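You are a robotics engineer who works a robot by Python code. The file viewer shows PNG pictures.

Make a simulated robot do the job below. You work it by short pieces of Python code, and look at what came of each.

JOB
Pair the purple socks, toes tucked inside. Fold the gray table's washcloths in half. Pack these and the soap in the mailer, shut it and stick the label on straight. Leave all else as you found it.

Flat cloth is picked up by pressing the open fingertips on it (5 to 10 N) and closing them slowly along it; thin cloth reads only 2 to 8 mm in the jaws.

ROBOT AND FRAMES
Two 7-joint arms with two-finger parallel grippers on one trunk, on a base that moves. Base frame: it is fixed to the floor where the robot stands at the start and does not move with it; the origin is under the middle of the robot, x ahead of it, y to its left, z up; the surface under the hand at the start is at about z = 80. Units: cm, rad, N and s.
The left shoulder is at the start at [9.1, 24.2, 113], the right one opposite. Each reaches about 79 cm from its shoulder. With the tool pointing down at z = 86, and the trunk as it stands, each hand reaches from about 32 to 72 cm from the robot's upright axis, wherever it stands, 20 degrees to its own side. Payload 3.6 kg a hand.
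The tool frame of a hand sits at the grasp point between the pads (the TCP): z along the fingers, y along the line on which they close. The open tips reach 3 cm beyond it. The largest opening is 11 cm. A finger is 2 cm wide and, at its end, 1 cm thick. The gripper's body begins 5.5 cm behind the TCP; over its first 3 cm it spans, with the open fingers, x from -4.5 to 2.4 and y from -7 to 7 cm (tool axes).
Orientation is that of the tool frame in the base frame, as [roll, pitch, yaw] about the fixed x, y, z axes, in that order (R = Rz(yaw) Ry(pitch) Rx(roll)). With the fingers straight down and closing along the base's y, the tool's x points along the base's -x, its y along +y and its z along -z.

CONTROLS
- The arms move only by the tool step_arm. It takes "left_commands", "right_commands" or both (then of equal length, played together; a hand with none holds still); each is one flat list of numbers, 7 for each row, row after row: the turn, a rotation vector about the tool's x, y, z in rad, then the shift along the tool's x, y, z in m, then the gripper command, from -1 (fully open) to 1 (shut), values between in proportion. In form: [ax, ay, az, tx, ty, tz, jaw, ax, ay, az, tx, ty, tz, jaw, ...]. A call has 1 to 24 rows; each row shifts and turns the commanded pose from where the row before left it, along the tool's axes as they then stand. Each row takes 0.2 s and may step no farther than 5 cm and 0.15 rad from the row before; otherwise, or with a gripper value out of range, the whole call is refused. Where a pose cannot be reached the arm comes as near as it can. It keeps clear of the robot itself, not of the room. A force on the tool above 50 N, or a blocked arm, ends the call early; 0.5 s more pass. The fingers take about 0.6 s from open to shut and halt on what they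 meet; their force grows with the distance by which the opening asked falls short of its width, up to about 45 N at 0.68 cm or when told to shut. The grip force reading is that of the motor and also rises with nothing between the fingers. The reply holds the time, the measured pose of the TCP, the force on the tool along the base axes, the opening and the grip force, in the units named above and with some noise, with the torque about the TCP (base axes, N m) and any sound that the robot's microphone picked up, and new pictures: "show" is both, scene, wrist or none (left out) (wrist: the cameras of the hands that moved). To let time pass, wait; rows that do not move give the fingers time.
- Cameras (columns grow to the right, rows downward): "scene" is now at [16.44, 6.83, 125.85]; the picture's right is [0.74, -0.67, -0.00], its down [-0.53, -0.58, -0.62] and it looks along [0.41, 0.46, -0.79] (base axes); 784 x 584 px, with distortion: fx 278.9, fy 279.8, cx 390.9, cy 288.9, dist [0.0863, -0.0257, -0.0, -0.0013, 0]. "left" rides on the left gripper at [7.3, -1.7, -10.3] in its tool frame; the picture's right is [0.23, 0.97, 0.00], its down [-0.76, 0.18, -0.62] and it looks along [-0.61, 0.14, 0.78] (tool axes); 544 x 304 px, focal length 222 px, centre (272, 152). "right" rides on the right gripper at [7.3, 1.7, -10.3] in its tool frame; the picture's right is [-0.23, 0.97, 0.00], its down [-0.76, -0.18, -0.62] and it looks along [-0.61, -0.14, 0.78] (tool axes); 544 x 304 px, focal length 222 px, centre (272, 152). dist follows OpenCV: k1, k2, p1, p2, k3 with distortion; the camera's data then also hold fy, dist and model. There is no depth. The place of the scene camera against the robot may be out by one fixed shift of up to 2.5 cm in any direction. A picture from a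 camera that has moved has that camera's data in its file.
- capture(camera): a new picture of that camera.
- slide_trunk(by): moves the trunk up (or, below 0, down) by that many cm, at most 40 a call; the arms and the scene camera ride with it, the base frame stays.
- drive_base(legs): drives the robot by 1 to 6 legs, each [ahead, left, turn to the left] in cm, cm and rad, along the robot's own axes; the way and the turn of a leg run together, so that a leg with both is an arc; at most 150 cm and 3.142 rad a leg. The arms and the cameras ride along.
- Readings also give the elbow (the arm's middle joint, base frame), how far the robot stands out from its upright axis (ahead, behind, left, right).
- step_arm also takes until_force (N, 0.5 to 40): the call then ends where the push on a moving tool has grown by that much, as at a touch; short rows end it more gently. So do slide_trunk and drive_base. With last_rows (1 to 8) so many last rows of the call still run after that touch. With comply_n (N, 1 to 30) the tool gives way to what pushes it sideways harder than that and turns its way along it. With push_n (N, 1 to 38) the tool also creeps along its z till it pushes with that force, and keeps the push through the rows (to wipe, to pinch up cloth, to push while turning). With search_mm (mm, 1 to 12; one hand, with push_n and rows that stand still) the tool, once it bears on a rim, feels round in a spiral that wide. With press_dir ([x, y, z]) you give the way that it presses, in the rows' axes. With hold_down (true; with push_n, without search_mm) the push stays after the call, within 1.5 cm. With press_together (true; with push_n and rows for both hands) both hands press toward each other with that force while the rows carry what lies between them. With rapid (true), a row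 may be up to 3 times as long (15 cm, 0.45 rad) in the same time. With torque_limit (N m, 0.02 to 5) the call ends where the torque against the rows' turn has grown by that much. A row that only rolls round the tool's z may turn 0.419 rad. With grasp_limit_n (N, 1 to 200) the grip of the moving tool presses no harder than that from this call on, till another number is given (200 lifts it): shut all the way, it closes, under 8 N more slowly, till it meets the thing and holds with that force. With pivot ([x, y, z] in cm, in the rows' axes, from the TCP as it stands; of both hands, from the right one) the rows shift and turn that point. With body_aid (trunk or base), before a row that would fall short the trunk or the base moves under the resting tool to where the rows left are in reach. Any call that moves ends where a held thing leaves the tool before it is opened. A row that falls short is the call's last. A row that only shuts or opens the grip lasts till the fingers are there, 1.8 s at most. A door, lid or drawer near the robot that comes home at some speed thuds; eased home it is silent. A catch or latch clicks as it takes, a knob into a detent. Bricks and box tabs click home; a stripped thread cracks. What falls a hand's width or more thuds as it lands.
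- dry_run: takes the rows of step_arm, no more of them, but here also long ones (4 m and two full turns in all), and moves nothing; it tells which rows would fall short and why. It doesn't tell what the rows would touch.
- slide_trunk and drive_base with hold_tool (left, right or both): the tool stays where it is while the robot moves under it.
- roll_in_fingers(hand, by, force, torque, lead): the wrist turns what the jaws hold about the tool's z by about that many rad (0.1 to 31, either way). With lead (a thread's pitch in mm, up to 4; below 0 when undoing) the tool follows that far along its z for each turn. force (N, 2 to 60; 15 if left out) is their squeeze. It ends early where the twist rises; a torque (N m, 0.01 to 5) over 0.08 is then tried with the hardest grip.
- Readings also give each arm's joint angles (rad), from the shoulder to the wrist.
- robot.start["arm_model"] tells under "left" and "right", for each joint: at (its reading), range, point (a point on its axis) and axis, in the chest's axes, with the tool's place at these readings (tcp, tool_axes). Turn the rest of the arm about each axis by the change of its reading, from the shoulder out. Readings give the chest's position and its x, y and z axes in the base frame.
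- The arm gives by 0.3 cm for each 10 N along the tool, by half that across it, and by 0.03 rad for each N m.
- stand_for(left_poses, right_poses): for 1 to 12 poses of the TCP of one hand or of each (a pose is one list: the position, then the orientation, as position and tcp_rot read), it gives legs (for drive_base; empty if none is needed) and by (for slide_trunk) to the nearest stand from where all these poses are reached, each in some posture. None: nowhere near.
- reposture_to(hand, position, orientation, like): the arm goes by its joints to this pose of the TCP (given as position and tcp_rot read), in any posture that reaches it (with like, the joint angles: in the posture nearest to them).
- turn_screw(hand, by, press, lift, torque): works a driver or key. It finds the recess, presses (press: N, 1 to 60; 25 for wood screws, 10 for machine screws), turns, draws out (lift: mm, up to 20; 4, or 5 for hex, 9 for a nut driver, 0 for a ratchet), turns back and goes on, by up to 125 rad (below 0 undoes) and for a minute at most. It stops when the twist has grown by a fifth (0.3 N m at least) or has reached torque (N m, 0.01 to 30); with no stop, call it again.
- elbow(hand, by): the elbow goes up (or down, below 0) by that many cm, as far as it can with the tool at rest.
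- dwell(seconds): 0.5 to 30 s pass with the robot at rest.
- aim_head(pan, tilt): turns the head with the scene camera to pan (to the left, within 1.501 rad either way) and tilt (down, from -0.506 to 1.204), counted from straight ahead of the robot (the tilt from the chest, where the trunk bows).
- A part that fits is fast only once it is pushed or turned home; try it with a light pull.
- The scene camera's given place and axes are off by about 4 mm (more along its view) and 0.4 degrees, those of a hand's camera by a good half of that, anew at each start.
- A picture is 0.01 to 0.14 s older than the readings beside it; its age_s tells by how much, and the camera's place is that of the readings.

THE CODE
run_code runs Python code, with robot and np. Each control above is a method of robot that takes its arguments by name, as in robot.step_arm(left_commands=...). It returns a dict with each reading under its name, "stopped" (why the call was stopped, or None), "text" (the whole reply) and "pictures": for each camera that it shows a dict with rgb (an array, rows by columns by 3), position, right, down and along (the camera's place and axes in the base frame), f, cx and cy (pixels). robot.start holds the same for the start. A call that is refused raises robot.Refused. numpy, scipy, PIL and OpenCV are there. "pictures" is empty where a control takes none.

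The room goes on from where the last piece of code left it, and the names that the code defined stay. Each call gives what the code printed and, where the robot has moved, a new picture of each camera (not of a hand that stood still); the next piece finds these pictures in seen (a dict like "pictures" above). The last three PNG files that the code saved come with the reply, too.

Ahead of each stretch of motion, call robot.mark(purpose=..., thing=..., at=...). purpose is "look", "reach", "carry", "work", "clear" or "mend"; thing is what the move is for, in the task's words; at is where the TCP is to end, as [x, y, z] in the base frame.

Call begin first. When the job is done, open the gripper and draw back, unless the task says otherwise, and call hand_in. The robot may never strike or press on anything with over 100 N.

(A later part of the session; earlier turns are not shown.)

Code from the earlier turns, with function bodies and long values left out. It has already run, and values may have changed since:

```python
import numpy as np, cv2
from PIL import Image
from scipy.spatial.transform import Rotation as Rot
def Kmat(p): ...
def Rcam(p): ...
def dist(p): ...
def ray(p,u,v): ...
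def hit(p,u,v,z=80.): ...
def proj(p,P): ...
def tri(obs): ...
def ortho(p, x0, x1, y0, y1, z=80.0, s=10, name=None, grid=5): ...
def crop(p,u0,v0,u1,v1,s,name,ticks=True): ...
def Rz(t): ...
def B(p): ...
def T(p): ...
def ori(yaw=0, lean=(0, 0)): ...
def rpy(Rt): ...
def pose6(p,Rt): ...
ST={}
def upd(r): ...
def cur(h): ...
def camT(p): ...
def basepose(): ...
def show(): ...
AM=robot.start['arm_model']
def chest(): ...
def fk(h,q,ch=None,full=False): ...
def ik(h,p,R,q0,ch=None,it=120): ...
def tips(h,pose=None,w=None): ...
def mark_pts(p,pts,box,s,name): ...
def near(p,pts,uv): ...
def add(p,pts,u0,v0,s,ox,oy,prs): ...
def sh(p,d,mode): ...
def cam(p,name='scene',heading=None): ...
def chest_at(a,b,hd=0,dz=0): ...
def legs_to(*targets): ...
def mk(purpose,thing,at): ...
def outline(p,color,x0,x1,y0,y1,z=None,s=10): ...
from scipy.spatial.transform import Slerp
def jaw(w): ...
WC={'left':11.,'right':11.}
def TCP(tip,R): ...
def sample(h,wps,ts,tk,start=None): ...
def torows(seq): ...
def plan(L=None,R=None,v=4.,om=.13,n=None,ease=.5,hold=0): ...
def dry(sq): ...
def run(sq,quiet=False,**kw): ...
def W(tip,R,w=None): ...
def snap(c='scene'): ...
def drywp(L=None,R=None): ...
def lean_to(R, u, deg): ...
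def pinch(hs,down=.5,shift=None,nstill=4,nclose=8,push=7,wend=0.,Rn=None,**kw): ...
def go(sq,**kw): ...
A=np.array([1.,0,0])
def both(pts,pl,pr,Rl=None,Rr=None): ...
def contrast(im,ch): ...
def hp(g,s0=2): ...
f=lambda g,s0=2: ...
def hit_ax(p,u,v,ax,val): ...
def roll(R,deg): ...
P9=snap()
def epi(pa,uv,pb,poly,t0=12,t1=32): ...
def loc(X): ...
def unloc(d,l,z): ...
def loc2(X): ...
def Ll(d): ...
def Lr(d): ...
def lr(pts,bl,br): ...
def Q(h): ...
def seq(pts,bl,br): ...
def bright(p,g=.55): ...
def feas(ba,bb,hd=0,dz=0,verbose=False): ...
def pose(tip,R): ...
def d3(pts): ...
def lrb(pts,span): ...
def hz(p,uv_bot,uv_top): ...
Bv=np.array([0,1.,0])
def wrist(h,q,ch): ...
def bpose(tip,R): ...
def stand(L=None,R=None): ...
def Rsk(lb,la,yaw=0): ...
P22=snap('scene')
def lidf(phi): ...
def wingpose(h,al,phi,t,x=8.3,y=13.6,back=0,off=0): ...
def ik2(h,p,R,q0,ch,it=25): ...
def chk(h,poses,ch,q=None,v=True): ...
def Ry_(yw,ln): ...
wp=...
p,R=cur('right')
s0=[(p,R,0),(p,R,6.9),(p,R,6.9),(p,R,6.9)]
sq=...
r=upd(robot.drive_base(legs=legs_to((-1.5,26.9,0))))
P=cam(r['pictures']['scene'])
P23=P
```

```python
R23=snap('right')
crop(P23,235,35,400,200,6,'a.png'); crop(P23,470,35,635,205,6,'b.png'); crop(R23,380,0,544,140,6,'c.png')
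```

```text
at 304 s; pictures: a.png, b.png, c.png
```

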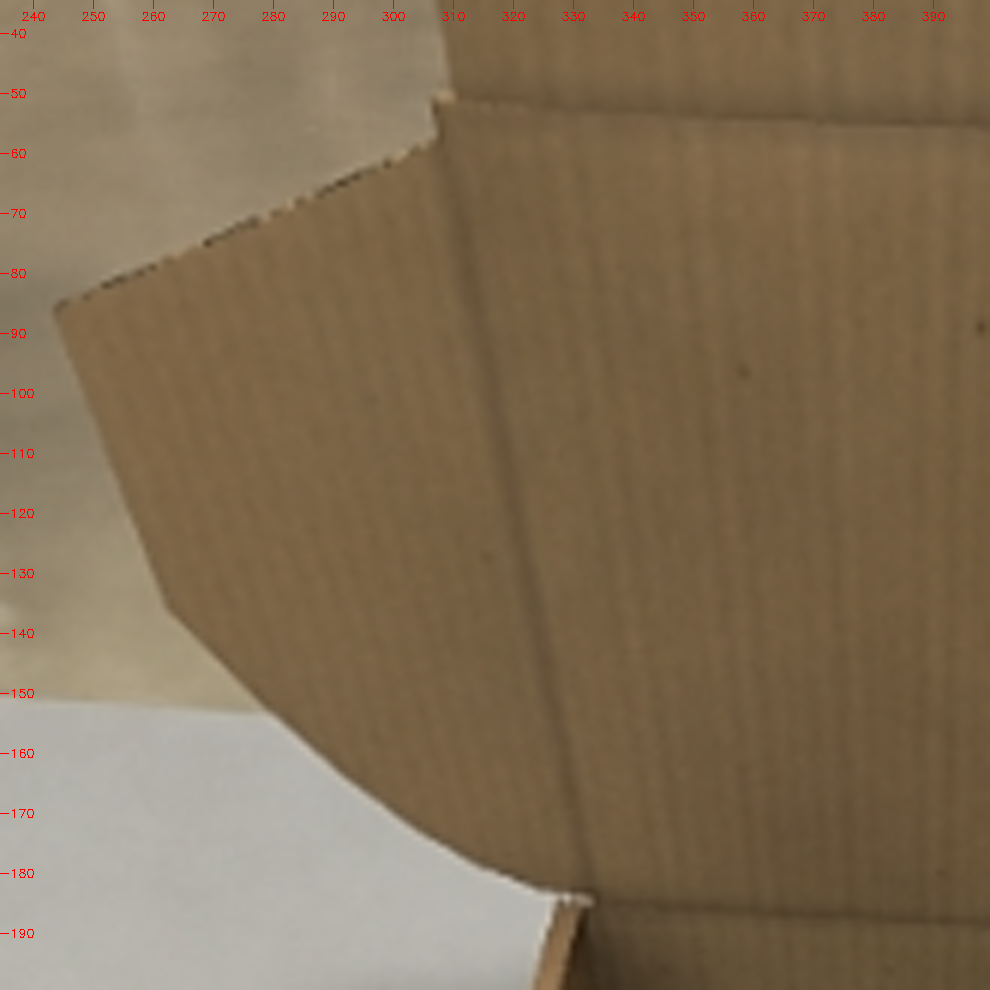

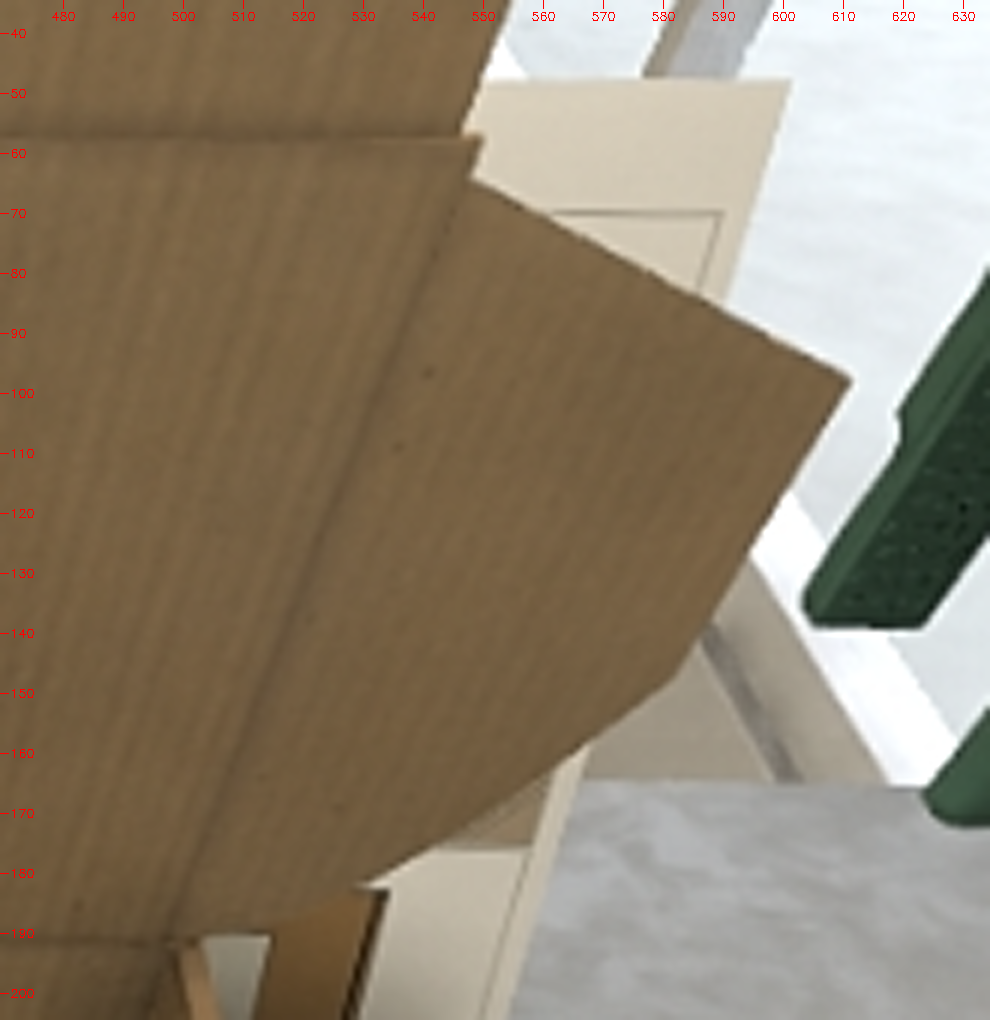

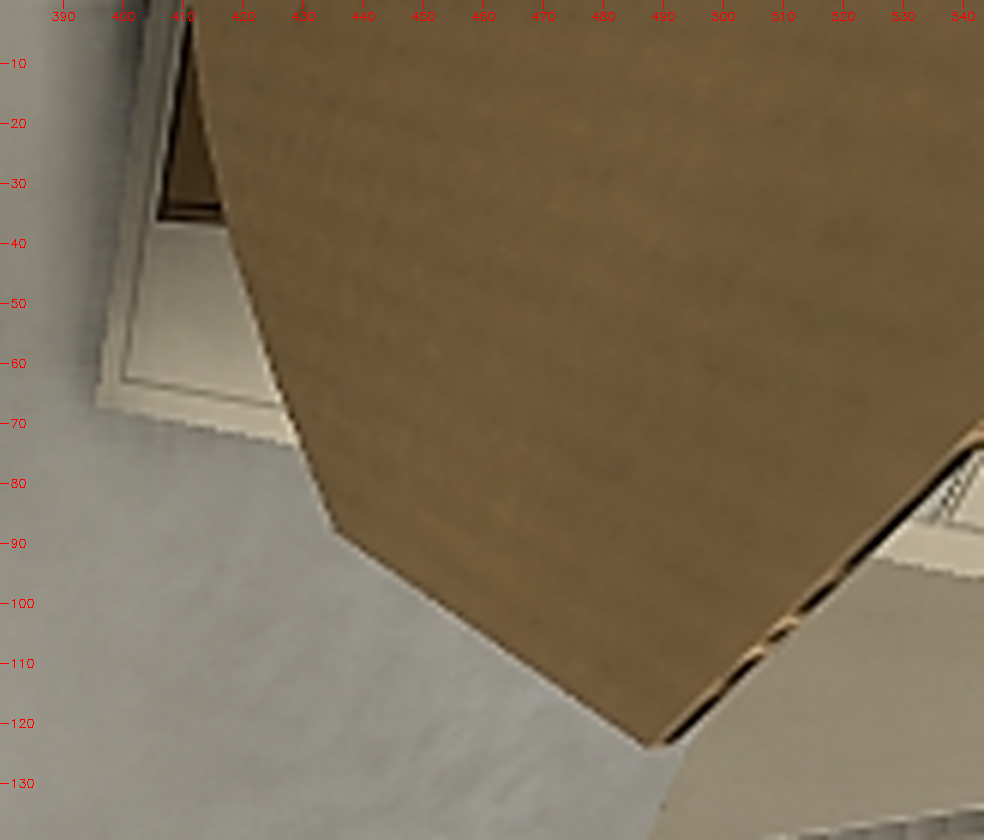

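```python
for n,uv in [('L corner',(243.3,86)),('L low',(262,135.5)),('L crease top',(308,58)),('L crease bot',(333,184)),('lid TL',(306.5,51.5)),('flap L',(310,50.5)),('L wall in',(332,185.5)),('L wall out',(327.5,185)),
             ('R corner',(611.5,97.7)),('R low',(582,147.5)),('R crease top',(547,64.5)),('R crease bot',(498,191)),('lid TR',(550,57)),('flap R',(546.5,56.5)),('R wall in',(498.7,192)),('R wall out',(503,191.5))]:
    print(n,hit_ax(P23,*uv,0,64.2).round(2))
print(tri([(P23,611.5,97.7),(R23,487.5,124.5)]),tri([(P23,582,147.5),(R23,435,88)]))
print(tri([(P23,243.3,86),(P22,247,55),(P9,526,117)]))
for n,uv,z in [('FL',(305,267.5),91.2),('FR',(524,279),91.2),('FLb',(319,304),79.9),('FRb',(501,314.5),79.9)]: print(n,hit(P23,*uv,z).round(2))
print(hit(R23,227,20,91.2))
for uv in [(640,34),(738,38)]: print('flap tip',hit_ax(P9,*uv,0,64.3).round(1))
```

```text
L corner [ 64.2   52.9  106.87]
L low [64.2  52.99 99.98]
L crease top [ 64.2   42.56 110.49]
L crease bot [64.2  42.7  91.54]
lid TL [ 64.2   42.59 111.15]
flap L [ 64.2   42.09 111.27]
L wall in [64.2  42.96 91.19]
L wall out [64.2  43.83 91.25]
R corner [ 64.2    0.72 106.58]
R low [64.2   0.71 99.66]
R crease top [ 64.2   11.09 110.32]
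R crease bot [64.2  11.07 91.34]
lid TR [ 64.2   11.07 111.08]
flap R [ 64.2   11.53 111.13]
R wall in [64.2  10.87 91.13]
R wall out [64.2  10.12 91.26]
(array([ 64.94062204,   0.31552277, 106.27122055]), [0.03577784658603406, 0.035777846586028846]) (array([64.77546454,  0.41963679, 99.33365538]), [0.051944551178906076, 0.05194455117889346])
(array([ 64.4667894 ,  53.00686571, 106.73287208]), [0.04250168236164293, 0.22576456476226955, 0.2522839656960559])
FL [43.92 43.63 91.2 ]
FR [43.81 10.07 91.2 ]
FLb [44.02 43.9  79.9 ]
FRb [43.93  9.78 79.9 ]
[44.32169284  9.77952138 91.2       ]
flap tip [ 64.3  40.1 118.9]
flap tip [ 64.3  24.3 118.7]
at 304 s; pictures: none, as the robot has not moved
```

```python
HA,HZ=64.5,91.3; CB={'left':42.65,'right':11.05}; TT={'left':35,'right':15}
def WP(h,al,phi,w=None,**k):
    k.setdefault('t',TT[h]); t=k.pop('t')
    return W(*wingpose(h,al,phi,t,**k),w)
mk('reach','mailer lid wings',WP('left',8,0)[0])
sq=plan(L=[WP('left',40,0,4.4,back=6.2,t=24),WP('left',17,0,5,back=5.5,t=33),WP('left',8,0,5,back=4)],
        R=[WP('right',38,0,5,back=5.5,t=8),WP('right',17,0,5,back=5.2,t=13),WP('right',8,0,5,back=4)],v=3)
for h in sq: print(h,[ (s[0]+3*s[1][:,2]).round(1).tolist() for s in sq[h]])
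print(robot.dry_run(**{h+'_commands':torows(s) for h,s in sq.items()})['text'])
```

```text
left [[46.7, 58.1, 103.0], [48.0, 56.7, 104.3], [49.8, 55.0, 106.0], [51.8, 53.4, 107.7], [53.9, 52.1, 109.2], [55.9, 51.3, 110.2], [57.7, 50.9, 110.6], [59.0, 51.7, 110.4], [60.0, 52.9, 110.0], [61.1, 53.5, 109.6], [62.1, 53.3, 108.9], [63.0, 53.1, 108.2]]
right [[48.8, 5.4, 108.0], [50.2, 5.4, 108.4], [51.9, 5.3, 108.9], [53.9, 5.0, 109.5], [55.8, 4.7, 109.9], [57.6, 4.3, 110.2], [59.1, 3.8, 110.3], [60.1, 3.2, 110.3], [60.8, 2.5, 110.2], [61.6, 2.0, 110.0], [62.5, 1.9, 109.5], [63.2, 1.8, 108.8]]
every row is in reach
at 304 s; pictures: scene
```

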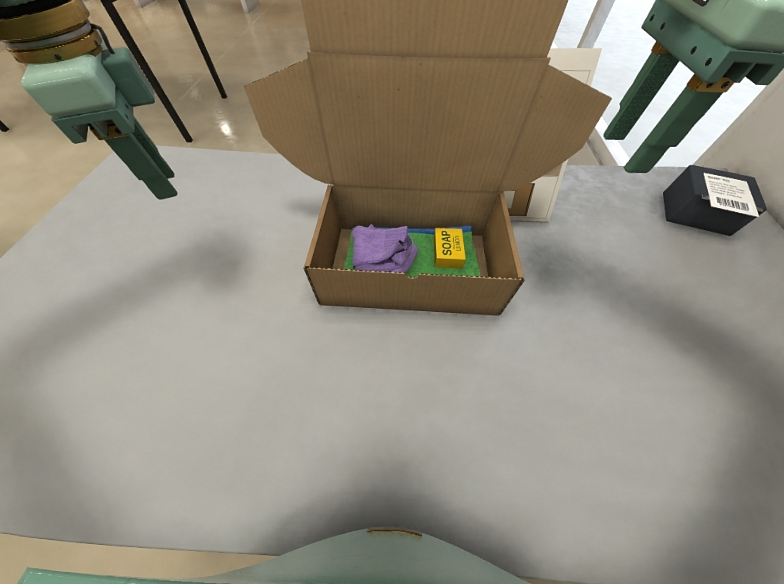

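```python
def mixR(R0,R1,f): return Slerp([0,1],Rot.from_matrix([R0,R1]))(f).as_matrix()
wl=WP('left',8,0,5,back=4); wr=WP('right',8,0,5,back=4)
sq=plan(L=[W(np.array([55,55.8,108.3]),mixR(cur('left')[1],wl[1],.6),4.4),W(np.array([61,53.8,109.7]),mixR(cur('left')[1],wl[1],.95),5),wl],
        R=[W(np.array([55.5,3.5,109.7]),mixR(cur('right')[1],wr[1],.6),5),W(np.array([61,2,110.2]),mixR(cur('right')[1],wr[1],.95),5),wr],v=3)
go(sq,show='both')
L=snap('left');R_=snap('right')
im=np.vstack([L['rgb'],R_['rgb']]); Image.fromarray(cv2.resize(im,None,fx=2,fy=2,interpolation=cv2.INTER_CUBIC)).save('a.png')
```

```text
left tip [ 62.99  53.03 108.15] err [-0.03 -0.11 -0.02] 0.003 F [ 0.  -0.2  0.2] w 4.86 g 0.1 el [ 34.  66. 116.]
  right tip [ 63.13   1.75 108.8 ] err [-0.07 -0.06  0.04] 0.002 F [ 0.8 -0.1 -0.4] w 4.97 g 0.1 el [ 34.  -9. 124.]
  rows 7 t 306.4 stopped None ["left joints allow a turn about the tool's z of: [3.142, -3.491]", "right joints allow a turn about the tool's z of: [4.887, -1.047]"]
at 306 s; pictures: scene, right, left, a.png
```

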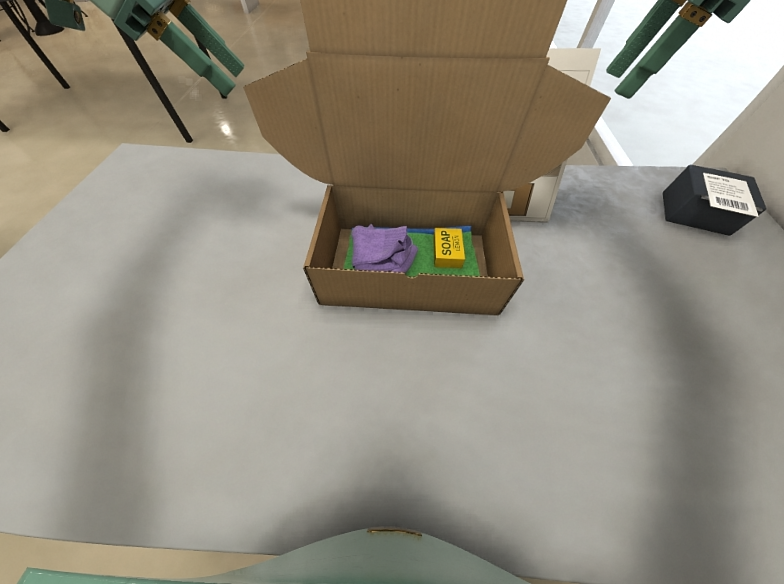

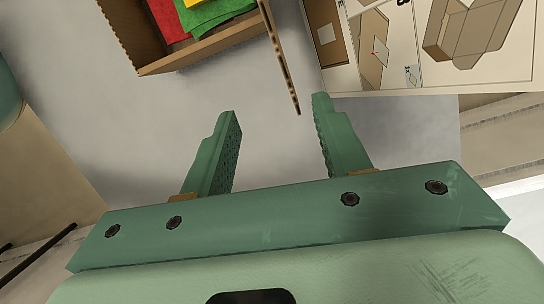

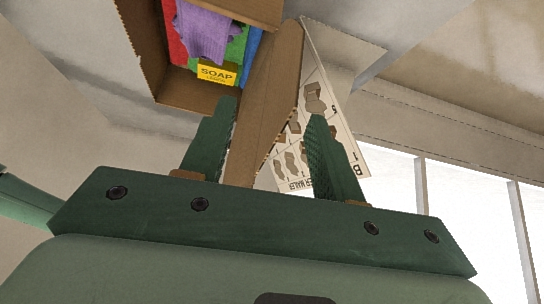

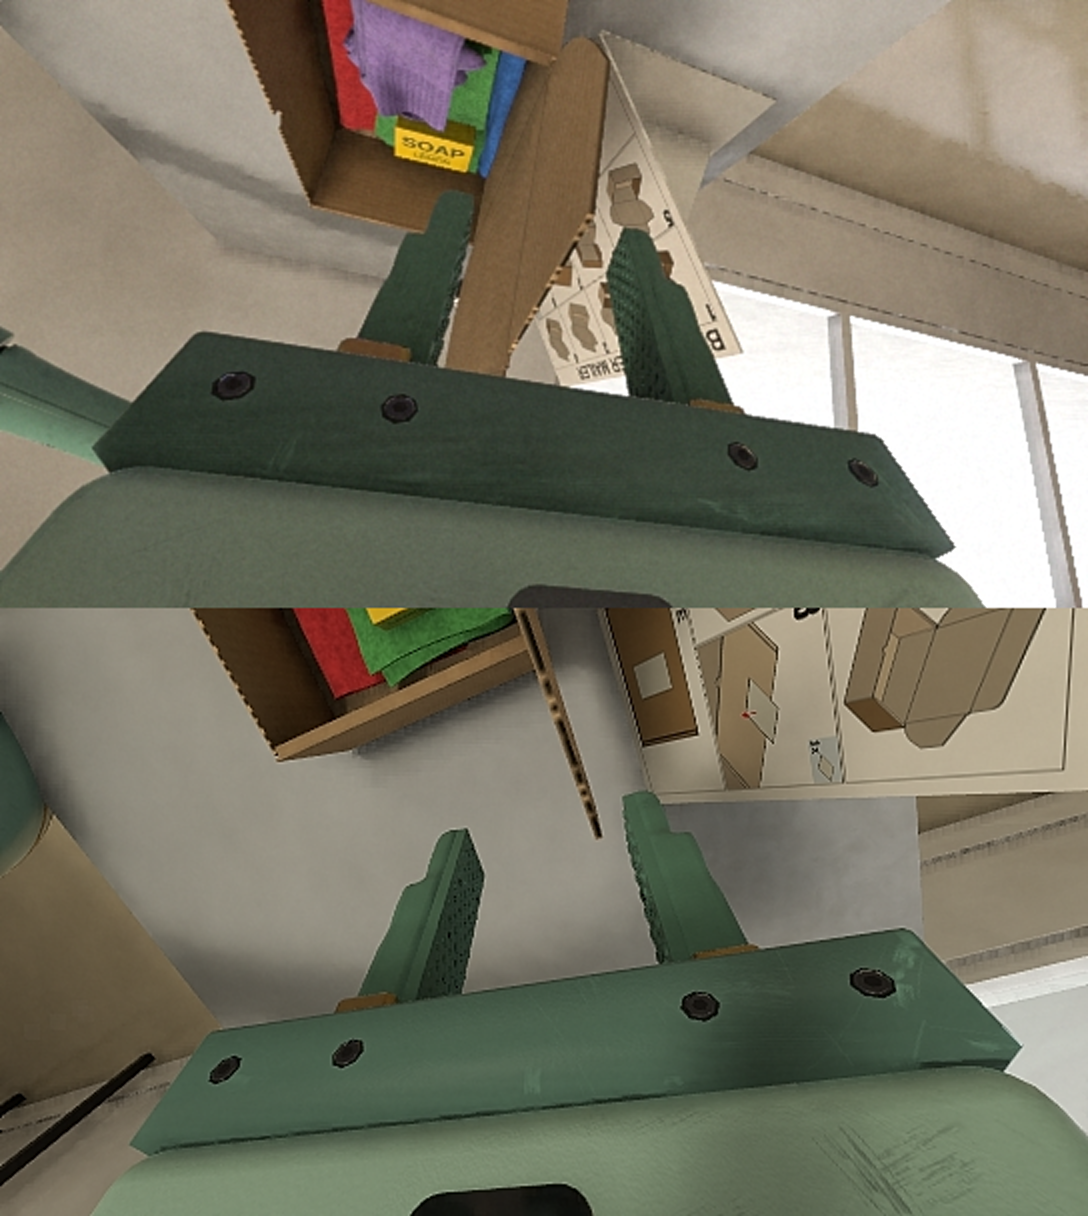

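```python
print(hit(R_,299.5,114.5,106.6),hit(R_,262,3,109.3),R_['position'])
print(hit(L,295.5,107,106.85),tri([(L,295.5,107),(P23,243.3,86)]),L['position'])
print(hit(R_,139,76,91.2),hit(L,156,102,91.2),hit(L,279,31,91.2))
# where my own fingertips appear, as a check on the camera
for h,c in (('left',L),('right',R_)):
    p,R=cur(h); w=ST[h+'_gripper_width']/2
    print(h,[proj(c,(p+R@np.array([1,s*w,3]))[None])[0].round(0) for s in(-1,1)])
```

```text
[ 64.87864455   0.66332656 106.6       ] [ 64.9358431    7.88303748 109.3       ] [ 65.328151     5.07510457 123.47      ]
[ 64.6754513   52.75626681 106.85      ] (array([ 64.5336274 ,  52.9990923 , 106.86756462]), [0.1274737880102624, 0.12747378801024034]) [ 59.43485221  66.26712716 114.9       ]
[44.75231852  9.7055326  91.2       ] [44.80673857 10.49481576 91.2       ] [64.74200847 43.57597932 91.2       ]
left [array([239.,  94.]), array([312., 110.])]
right [array([232., 111.]), array([306.,  95.])]
at 306 s; pictures: none, as the robot has not moved
```

```python
HA=64.65
mk('reach','mailer lid wings',WP('left',7,0)[0])
go(plan(L=[WP('left',7,0,5)],R=[WP('right',7,0,5)],v=1.5))
sq={}
for h in ('left','right'):
    p,R=cur(h); sq[h]=[(p,R,5)]+[WP(h,7,0,w) for w in (3.4,2.2,1.4,0,0,0,0)]
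r=run(sq,grasp_limit_n=14,show='both')
```

```text
left tip [ 63.66  50.92 104.89] err [ 0.02  0.02 -0.01] 0.006 F [-0.1  0.1  0.3] w 4.86 g 0.0 el [ 35.  66. 114.]
  right tip [ 63.67   2.78 104.93] err [ 0.04 -0.03  0.03] 0.003 F [ 0.5 -0.3 -0.3] w 4.97 g 0.1 el [ 35.  -9. 122.]
  rows 3 t 307.4 stopped None ["left joints allow a turn about the tool's z of: [2.967, -3.665]", "right joints allow a turn about the tool's z of: [4.712, -1.222]"]
  left tip [ 63.65  50.85 104.91] err [ 0.02 -0.02  0.  ] 0.006 F [ 0.2 -1.  -0.1] w 0.26 g 15.4 el [ 35.  66. 114.]
  right tip [ 63.65   2.84 104.85] err [ 0.02  0.04 -0.05] 0.006 F [-0.2  2.4  0.1] w 0.23 g 14.7 el [ 35.  -9. 122.]
  rows 7 t 311.3 stopped None ["left joints allow a turn about the tool's z of: [2.967, -3.665]", "right joints allow a turn about the tool's z of: [4.712, -1.222]"]
at 311 s; pictures: scene, right, left
```

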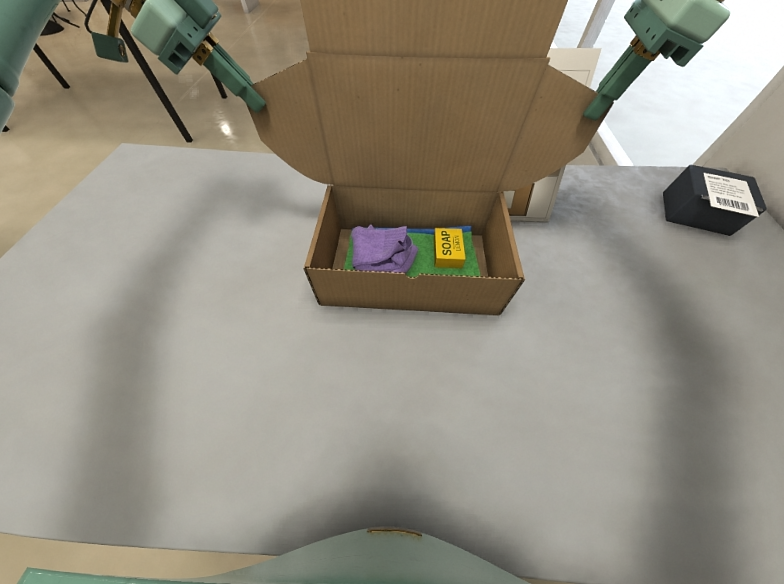

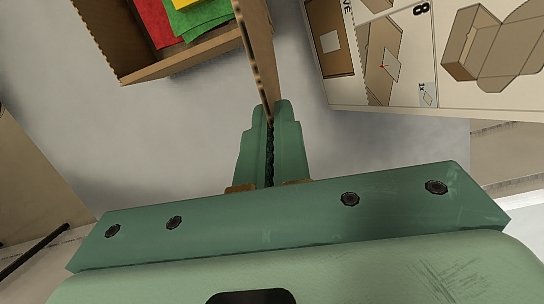

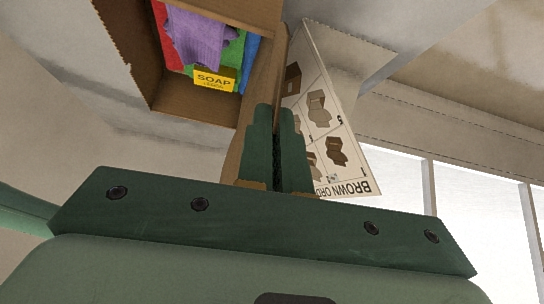

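```python
def mkseq(fn,N,hs=('left','right'),ease=.5,hold=0):
    u=np.arange(1,N+1)/N; ts=(1-ease)*u+ease*(3*u*u-2*u**3); sq={}
    for h in hs:
        p,R=cur(h); sq[h]=[(p,R,WC[h])]+[fn(h,t) for t in ts]; sq[h]+=[sq[h][-1]]*hold
    return sq
sq=mkseq(lambda h,t:WP(h,7+90*t,2*t,0),17,hold=1)
mk('work','mailer lid wings',sq['left'][-1][0])
go(sq,show='both')
print(ST['left_ft_torque'],ST['right_ft_torque'])
P=snap('scene'); crop(P,250,0,600,330,3.5,'a.png')
```

```text
left tip [ 55.96  41.75 104.7 ] err [0.01 0.1  0.09] 0.005 F [0.1 0.8 1.6] w 0.26 g 15.5 el [ 34.  67. 118.]
  right tip [ 56.07  11.99 104.55] err [ 0.12 -0.06 -0.05] 0.008 F [ 1.1 -1.3 -0.3] w 0.23 g 14.7 el [ 33. -11. 123.]
  rows 18 t 315.2 stopped None ["left joints allow a turn about the tool's z of: [5.236, -0.873]", "right joints allow a turn about the tool's z of: [2.793, -3.665]"]
[0.02, -0.02, -0.08] [-0.08, -0.02, -0.01]
at 315 s; pictures: scene, right, left, a.png
```

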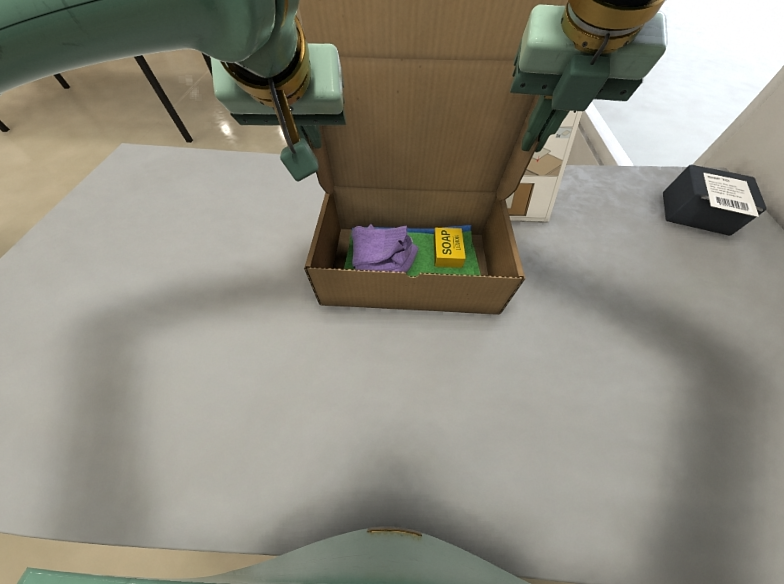

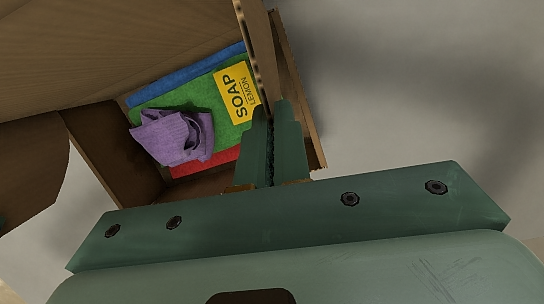

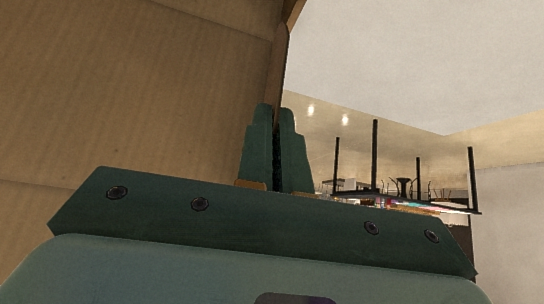

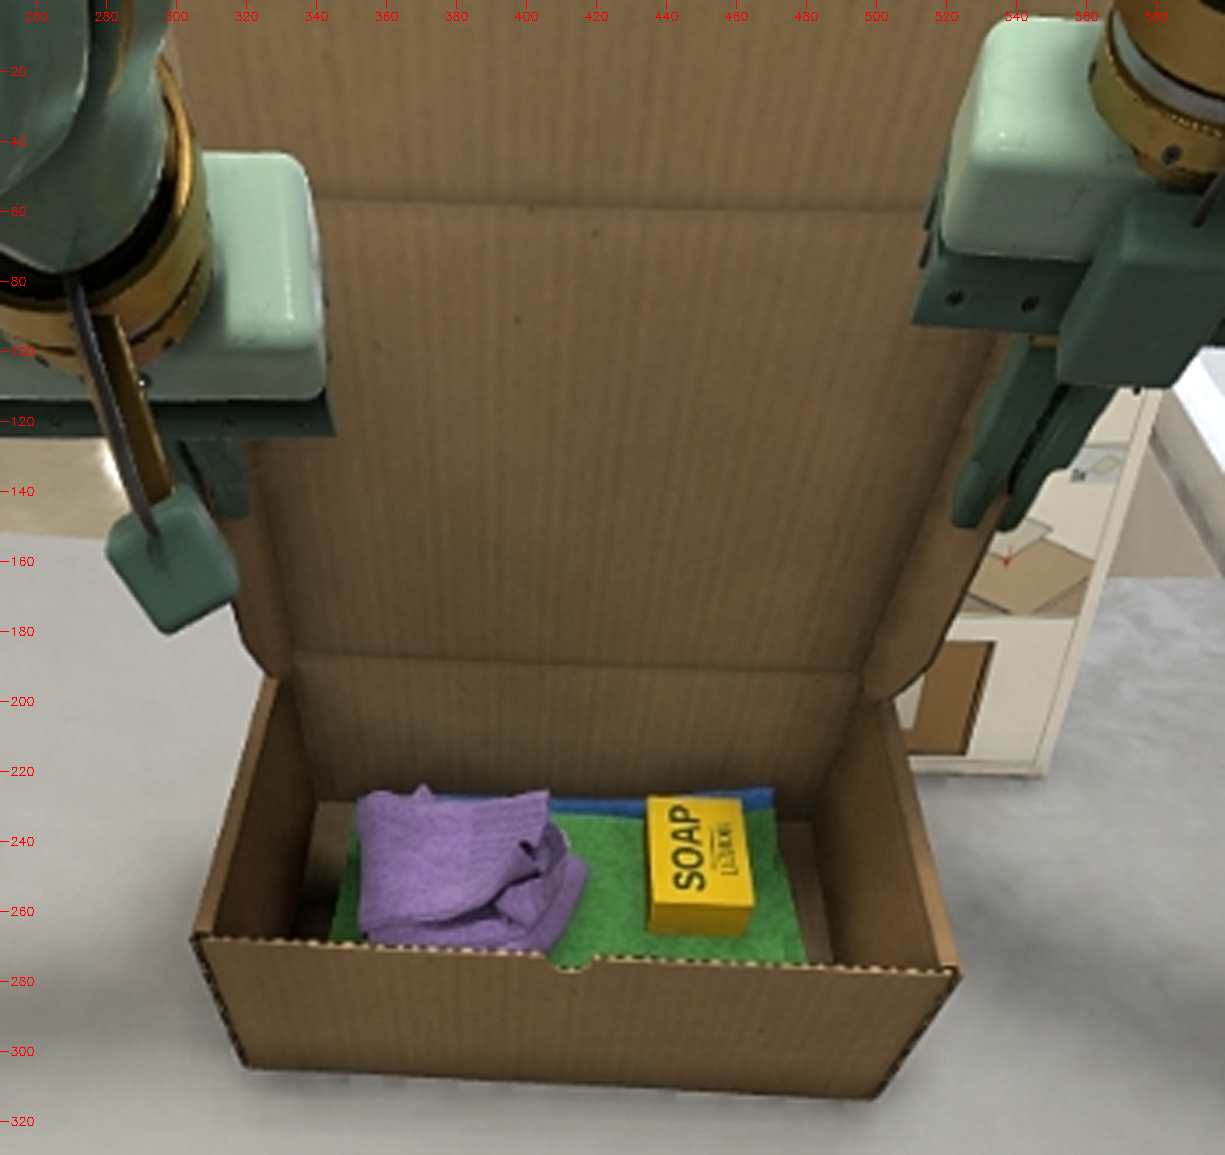

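```python
LL=19.85
def crease(psi): p=np.radians(psi); return np.array([HA-LL*np.cos(p),0,HZ+LL*np.sin(p)])
def flapdir(psi,th): g=np.radians(psi-th); return np.array([-np.cos(g),0,np.sin(g)]),np.array([np.sin(g),0,np.cos(g)])   # along, outer normal
def Rv(ln,yaw=-270): return lean_to(ori(yaw),A,ln)
def vpose(psi,th,s,ln,w,b=26.9,yaw=-270,gap=0):
    # near finger's tip touches the flap's outer face at s from the crease
    d,n=flapdir(psi,th); c=crease(psi)+s*d+(0.15+gap)*n+b*Bv
    l=np.radians(ln); cl=np.array([np.cos(l),0,np.sin(l)])
    return c+cl*w/2,Rv(ln,yaw)
for ba in (-7.5,):
    ch=chest_at(ba,27.3,0.008); print('BASE',ba)
    h='left'; t=35
    chk(h,[wingpose(h,al,ph,t) for al,ph in ((97,2),(95,15),(93,25),(92,35),(91,50))]+[wingpose(h,91,50,t,back=4.5)],ch)
    h='right'; t=15
    q=chk(h,[wingpose(h,al,ph,t) for al,ph in ((97,2),(95,15),(93,25),(92,35),(91,43),(91,50))]+[wingpose(h,91,50,t,back=4)],ch)
    q0=chk(h,[wingpose(h,al,ph,t) for al,ph in ((97,2),(95,15),(93,25),(92,35))],ch,v=False)
    for yaw in (-270,-90):
        print('yaw',yaw)
        q=chk(h,[((42,12,107),lean_to(ori(-180+(yaw+180)*.4),A,30)),vpose(40,0,6,10,4.4,yaw=yaw,gap=2),vpose(40,40,6,20,4.4,yaw=yaw),vpose(40,80,5.5,40,4.4,yaw=yaw),vpose(40,112,4.5,55,4.4,yaw=yaw),vpose(18,108,4.5,60,4.4,yaw=yaw),((48,27,91.5),Rv(20,yaw))],ch,q0)
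        ul=np.array([np.cos(np.radians(-19.5)),np.sin(np.radians(-19.5)),0])
        q=chk(h,[((50,0,97),lean_to(ori(yaw-10),ul,50)),((60,-33,88),lean_to(ori(yaw-19.5),ul,70)),((67,-35,87),lean_to(ori(yaw-19.5),ul,70)),((55,-5,97),lean_to(ori(yaw-10),ul,65)),((50,27,93),Rv(60,yaw))],ch,q)
```

```text
BASE -7.5
   left [ 55.9  41.6 104.6] e 0.0 0.0 q [ 1.86  0.54 -1.4   1.71  1.68 -1.91  1.86] marg 0.8 3 d 43.8 el [ 29.  65. 116.]
   left [ 53.1  41.9 102.3] e 0.0 0.0 q [ 1.77  0.66 -1.45  2.03  1.35 -1.86  2.02] marg 0.48 3 d 36.6 el [ 28.  68. 113.]
   left [ 51.4  42.2 100.1] e 0.0 0.0 q [ 1.63  0.72 -1.48  2.2   1.03 -1.87  2.1 ] marg 0.31 3 d 32.4 el [ 26.  70. 110.]
   left [50.1 42.4 97.7] e 0.0 0.0 q [ 1.44  0.75 -1.51  2.28  0.66 -1.87  2.15] marg 0.23 3 d 30.5 el [ 25.  71. 105.]
   left [48.9 42.5 93.7] e 0.0 0.0 q [ 1.2   0.75 -1.6   2.21  0.05 -1.8   2.22] marg 0.3 3 d 32.2 el [22. 71. 99.]
   left [44.4 42.5 94.1] e 0.0 0.0 q [ 1.05  0.77 -1.52  2.35  0.   -1.9   2.16] marg 0.16 3 d 28.5 el [20. 71. 97.]
   right [ 55.9  12.1 104.6] e 0.0 0.0 q [ 2.13  0.45 -1.73  1.36 -2.06  1.78  0.47] marg 0.8 4 d 50.3 el [ 30.  -8. 123.]
   right [ 53.1  11.8 102.3] e 0.0 0.0 q [ 2.1   0.62 -1.74  1.78 -2.28  1.63  0.81] marg 0.58 4 d 42.3 el [ 28. -13. 121.]
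   right [ 51.4  11.5 100.1] e 0.0 0.0 q [ 2.14  0.69 -1.88  2.03 -2.49  1.5   1.08] marg 0.37 4 d 36.7 el [ 26. -15. 121.]
   right [50.1 11.3 97.7] e 0.0 0.0 q [ 2.24  0.66 -2.14  2.2  -2.77  1.41  1.44] marg 0.09 4 d 32.6 el [ 26. -14. 123.]
   right [49.3 11.2 95.6] e 1.41 0.071 q [ 2.49  0.35 -2.53  2.23 -2.82  1.23  1.96] marg 0.04 2 d 31.7 el [ 26.  -6. 131.]
   right [48.9 11.2 93.7] e 3.61 0.169 q [ 2.46  0.21 -2.53  2.21 -2.82  1.34  2.03] marg 0.04 2 d 32.2 el [ 27.  -2. 131.]
   right [45.3 11.2 95.4] e 3.61 0.148 q [ 2.57  0.13 -2.53  2.37 -2.82  1.43  2.15] marg 0.04 2 d 28.1 el [ 25.   1. 134.]
yaw -270
   right [ 42  12 107] e 0.0 0.0 q [ 2.33  0.74 -1.73  2.17 -2.16  1.74  1.53] marg 0.34 3 d 33.2 el [ 23. -16. 126.]
   right [ 48.4  26.9 109.9] e 0.0 0.0 q [ 2.22  0.12 -1.63  1.23 -1.97  2.01  2.02] marg 0.52 1 d 52.4 el [ 30.   2. 126.]
   right [ 45.5  26.9 105. ] e 0.0 0.0 q [ 2.15  0.23 -1.62  1.64 -2.14  1.85  2.4 ] marg 0.6 6 d 45.2 el [ 31.  -1. 124.]
   right [ 46.8  26.9 102.1] e 0.0 0.0 q [ 2.1   0.25 -1.71  1.91 -2.55  1.8   2.72] marg 0.28 6 d 39.5 el [ 31.  -2. 122.]
   right [ 49.2  26.9 101.6] e 0.0 0.0 q [ 2.12  0.21 -1.87  1.98 -2.84  1.77  2.92] marg 0.03 4 d 37.9 el [ 31.  -1. 123.]
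   right [46.7 26.9 94.8] e 2.82 0.157 q [ 2.09  0.13 -1.96  1.96 -2.82  1.77  2.96] marg 0.04 4 d 38.4 el [ 32.   2. 122.]
   right [48.  27.  91.5] e 0.0 0.0 q [ 1.89  0.21 -1.74  1.62 -2.31  1.64  2.54] marg 0.46 6 d 45.6 el [ 33.  -1. 116.]
   right [50  0 97] e 0.0 0.0 q [ 2.28  0.83 -2.25  2.2  -2.82  1.56  2.85] marg 0.04 4 d 32.5 el [ 23. -18. 123.]
   right [ 60 -33  88] e 2.2 0.129 q [ 1.61  1.19 -1.85  1.16 -2.82  0.26  2.96] marg 0.04 4 d 53.4 el [ 16. -25. 110.]
   right [ 67 -35  87] e 0.0 0.0 q [ 1.11  0.85 -0.83  0.72 -2.58  0.23  2.06] marg 0.28 4 d 58.2 el [ 21. -19. 101.]
   right [55 -5 97] e 2.57 0.145 q [ 2.45  0.77 -2.53  2.03 -2.82  1.27  2.96] marg 0.04 2 d 36.6 el [ 22. -18. 126.]
   right [50 27 93] e 2.68 0.156 q [ 2.04  0.12 -2.    1.83 -2.82  1.65  2.96] marg 0.04 4 d 41.3 el [ 32.   2. 120.]
yaw -90
   right [ 42  12 107] e 0.0 0.0 q [ 2.44  0.72 -1.85  2.17 -2.07  1.63  0.32] marg 0.34 3 d 33.2 el [ 22. -16. 128.]
   right [ 48.4  26.9 109.9] e 0.0 0.0 q [ 2.31  0.1  -1.78  1.23 -1.77  1.87 -1.08] marg 0.51 1 d 52.4 el [ 29.   3. 129.]
   right [ 45.5  26.9 105. ] e 0.0 0.0 q [ 2.24  0.22 -1.73  1.64 -1.99  1.72 -0.68] marg 0.62 1 d 45.2 el [ 30.  -1. 127.]
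   right [ 46.8  26.9 102.1] e 0.0 0.0 q [ 2.24  0.22 -1.86  1.91 -2.37  1.6  -0.28] marg 0.49 4 d 39.5 el [ 30.  -1. 126.]
   right [ 49.2  26.9 101.6] e 0.0 0.0 q [ 2.35  0.11 -2.09  1.98 -2.6   1.5   0.06] marg 0.26 4 d 37.9 el [ 29.   2. 129.]
   right [46.7 26.9 94.8] e 0.0 0.0 q [ 2.35 -0.11 -2.32  2.06 -2.78  1.52  0.46] marg 0.08 4 d 36.0 el [ 29.   8. 128.]
   right [48.  27.  91.5] e 0.0 0.0 q [ 2.1   0.15 -2.    1.62 -2.    1.35 -0.45] marg 0.55 1 d 45.6 el [ 32.   1. 122.]
   right [50  0 97] e 0.0 0.0 q [ 2.32  0.81 -2.29  2.2  -2.8   1.53 -0.26] marg 0.06 4 d 32.5 el [ 23. -18. 123.]
   right [ 60 -33  88] e 0.15 0.009 q [ 0.57  0.7   0.11  1.29 -2.82  0.65 -1.61] marg 0.04 4 d 51.5 el [ 13. -17.  92.]
   right [ 67 -35  87] e 0.0 0.0 q [ 0.98  0.69 -0.23  0.72 -2.53  0.38 -1.73] marg 0.33 4 d 58.2 el [ 21. -16.  98.]
   right [55 -5 97] e 2.38 0.131 q [ 2.42  0.7  -2.53  2.01 -2.82  1.29 -0.08] marg 0.04 2 d 37.2 el [ 23. -16. 126.]
   right [50 27 93] e 0.0 0.0 q [ 2.28 -0.1  -2.37  1.94 -2.8   1.44  0.45] marg 0.06 4 d 38.9 el [ 30.   8. 126.]
at 315 s; pictures: none, as the robot has not moved
```

```python
mk('work','mailer lid',WP('left',94,30)[0])
b0=basepose()
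r=upd(robot.drive_base(legs=[[-5.5,0,0]],hold_tool='both')); show()
for h in ('left','right'): print(h,(cur(h)[0]-WP(h,97,2)[0]).round(2))
if not ST['stopped']:
    sq=mkseq(lambda h,t:WP(h,97-3*t,2+29*t,0),8,hold=1)
    go(sq,show='both')
    P=snap('scene'); crop(P,250,0,600,330,3.5,'a.png')
```

```text
left p [ 54.19  41.39 107.07] z [ 0.6   0.08 -0.8 ] y [-0.12  0.99 -0.  ] F [0.2 2.2 1.8] w 0.26 g 15.5 q [ 1.87  0.53 -1.41  1.7   1.68 -1.91  1.86] el [ 29.  65. 116.]
right p [ 55.18  12.07 107.42] z [ 0.29 -0.04 -0.96] y [-0.13 -0.99 -0.  ] F [ 0.1 -1.5  0. ] w 0.23 g 15.2 q [ 2.13  0.46 -1.74  1.36 -2.06  1.78  0.48] el [ 29.  -8. 123.]
base [-7.2840e+00  2.7056e+01  9.0000e-03] chest [ -0.3  27.2 113.5] clock 316.8 stopped None
left [ 0.04 -0.04  0.07]
right [ 0.11 -0.09 -0.05]
  left tip [50.57 42.07 98.84] err [ 0.01 -0.02  0.11] 0.014 F [2.1 1.1 4.2] w 0.26 g 15.5 el [ 26.  70. 109.]
  right tip [50.57 11.65 98.7 ] err [ 0.01  0.02 -0.01] 0.007 F [-0.7 -2.   0.2] w 0.23 g 15.0 el [ 27. -15. 119.]
  rows 9 t 319.0 stopped None ["left joints allow a turn about the tool's z of: [5.934, -2.269]", "right joints allow a turn about the tool's z of: [1.92, -4.887]"]
at 319 s; pictures: scene, right, left, a.png
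```

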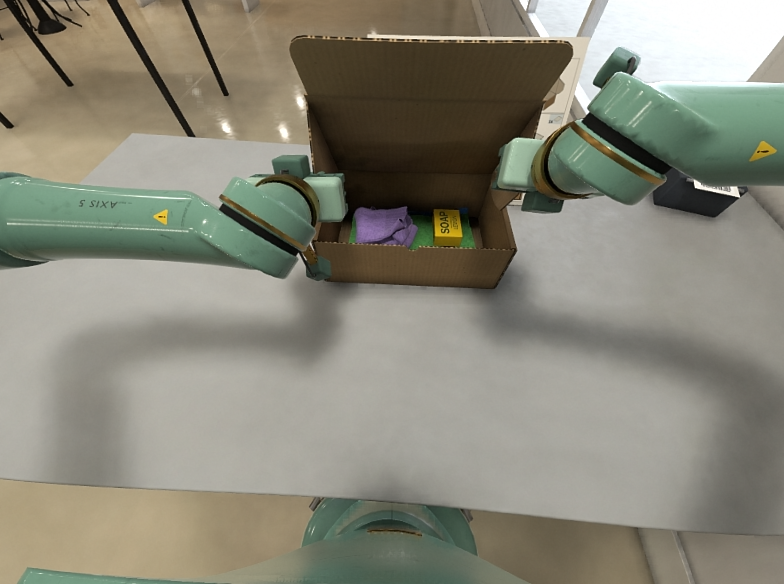

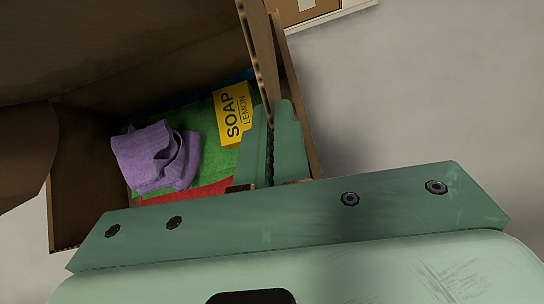

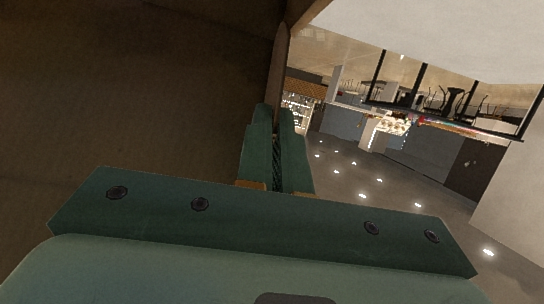

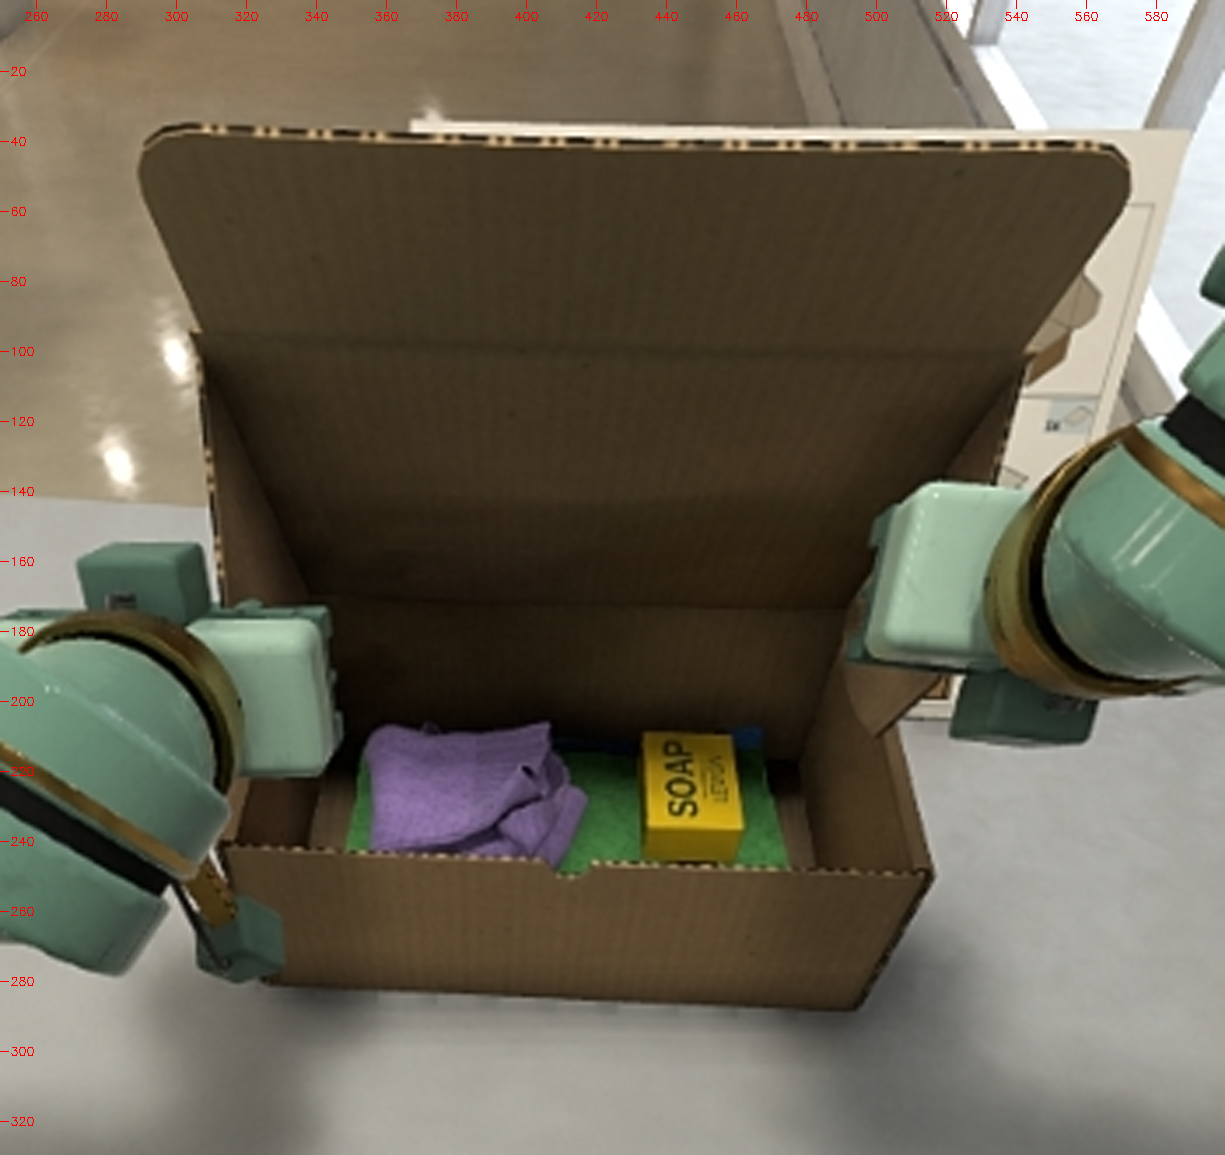

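```python
print(hit_ax(P,304.5,94.5,1,42.65).round(2),hit_ax(P,546,101,1,11.05).round(2),crease(59).round(2))
print(hit_ax(P,310,35.5,1,39.5).round(2),(crease(59)+7.7*flapdir(59,0)[0]).round(2))
for n,uv,z in [('FL',(313,241),91.2),('FR',(516.5,249.5),91.2),('FLb',(325,280.5),79.9),('FRb',(495,288),79.9)]: print(n,hit(P,*uv,z).round(2))
L=snap('left'); crop(bright(L,.5),220,0,360,130,7,'a.png')
R_=snap('right'); crop(bright(R_,.5),0,60,200,280,4,'b.png')
```

```text
[ 54.86  42.65 107.93] [ 53.77  11.05 108.28] [ 54.43   0.   108.31]
[ 51.77  39.5  114.73] [ 50.46   0.   114.91]
FL [44.09 43.37 91.2 ]
FR [44.19  9.87 91.2 ]
FLb [44.06 43.62 79.9 ]
FRb [44.3   9.79 79.9 ]
at 319 s; pictures: a.png, b.png
```

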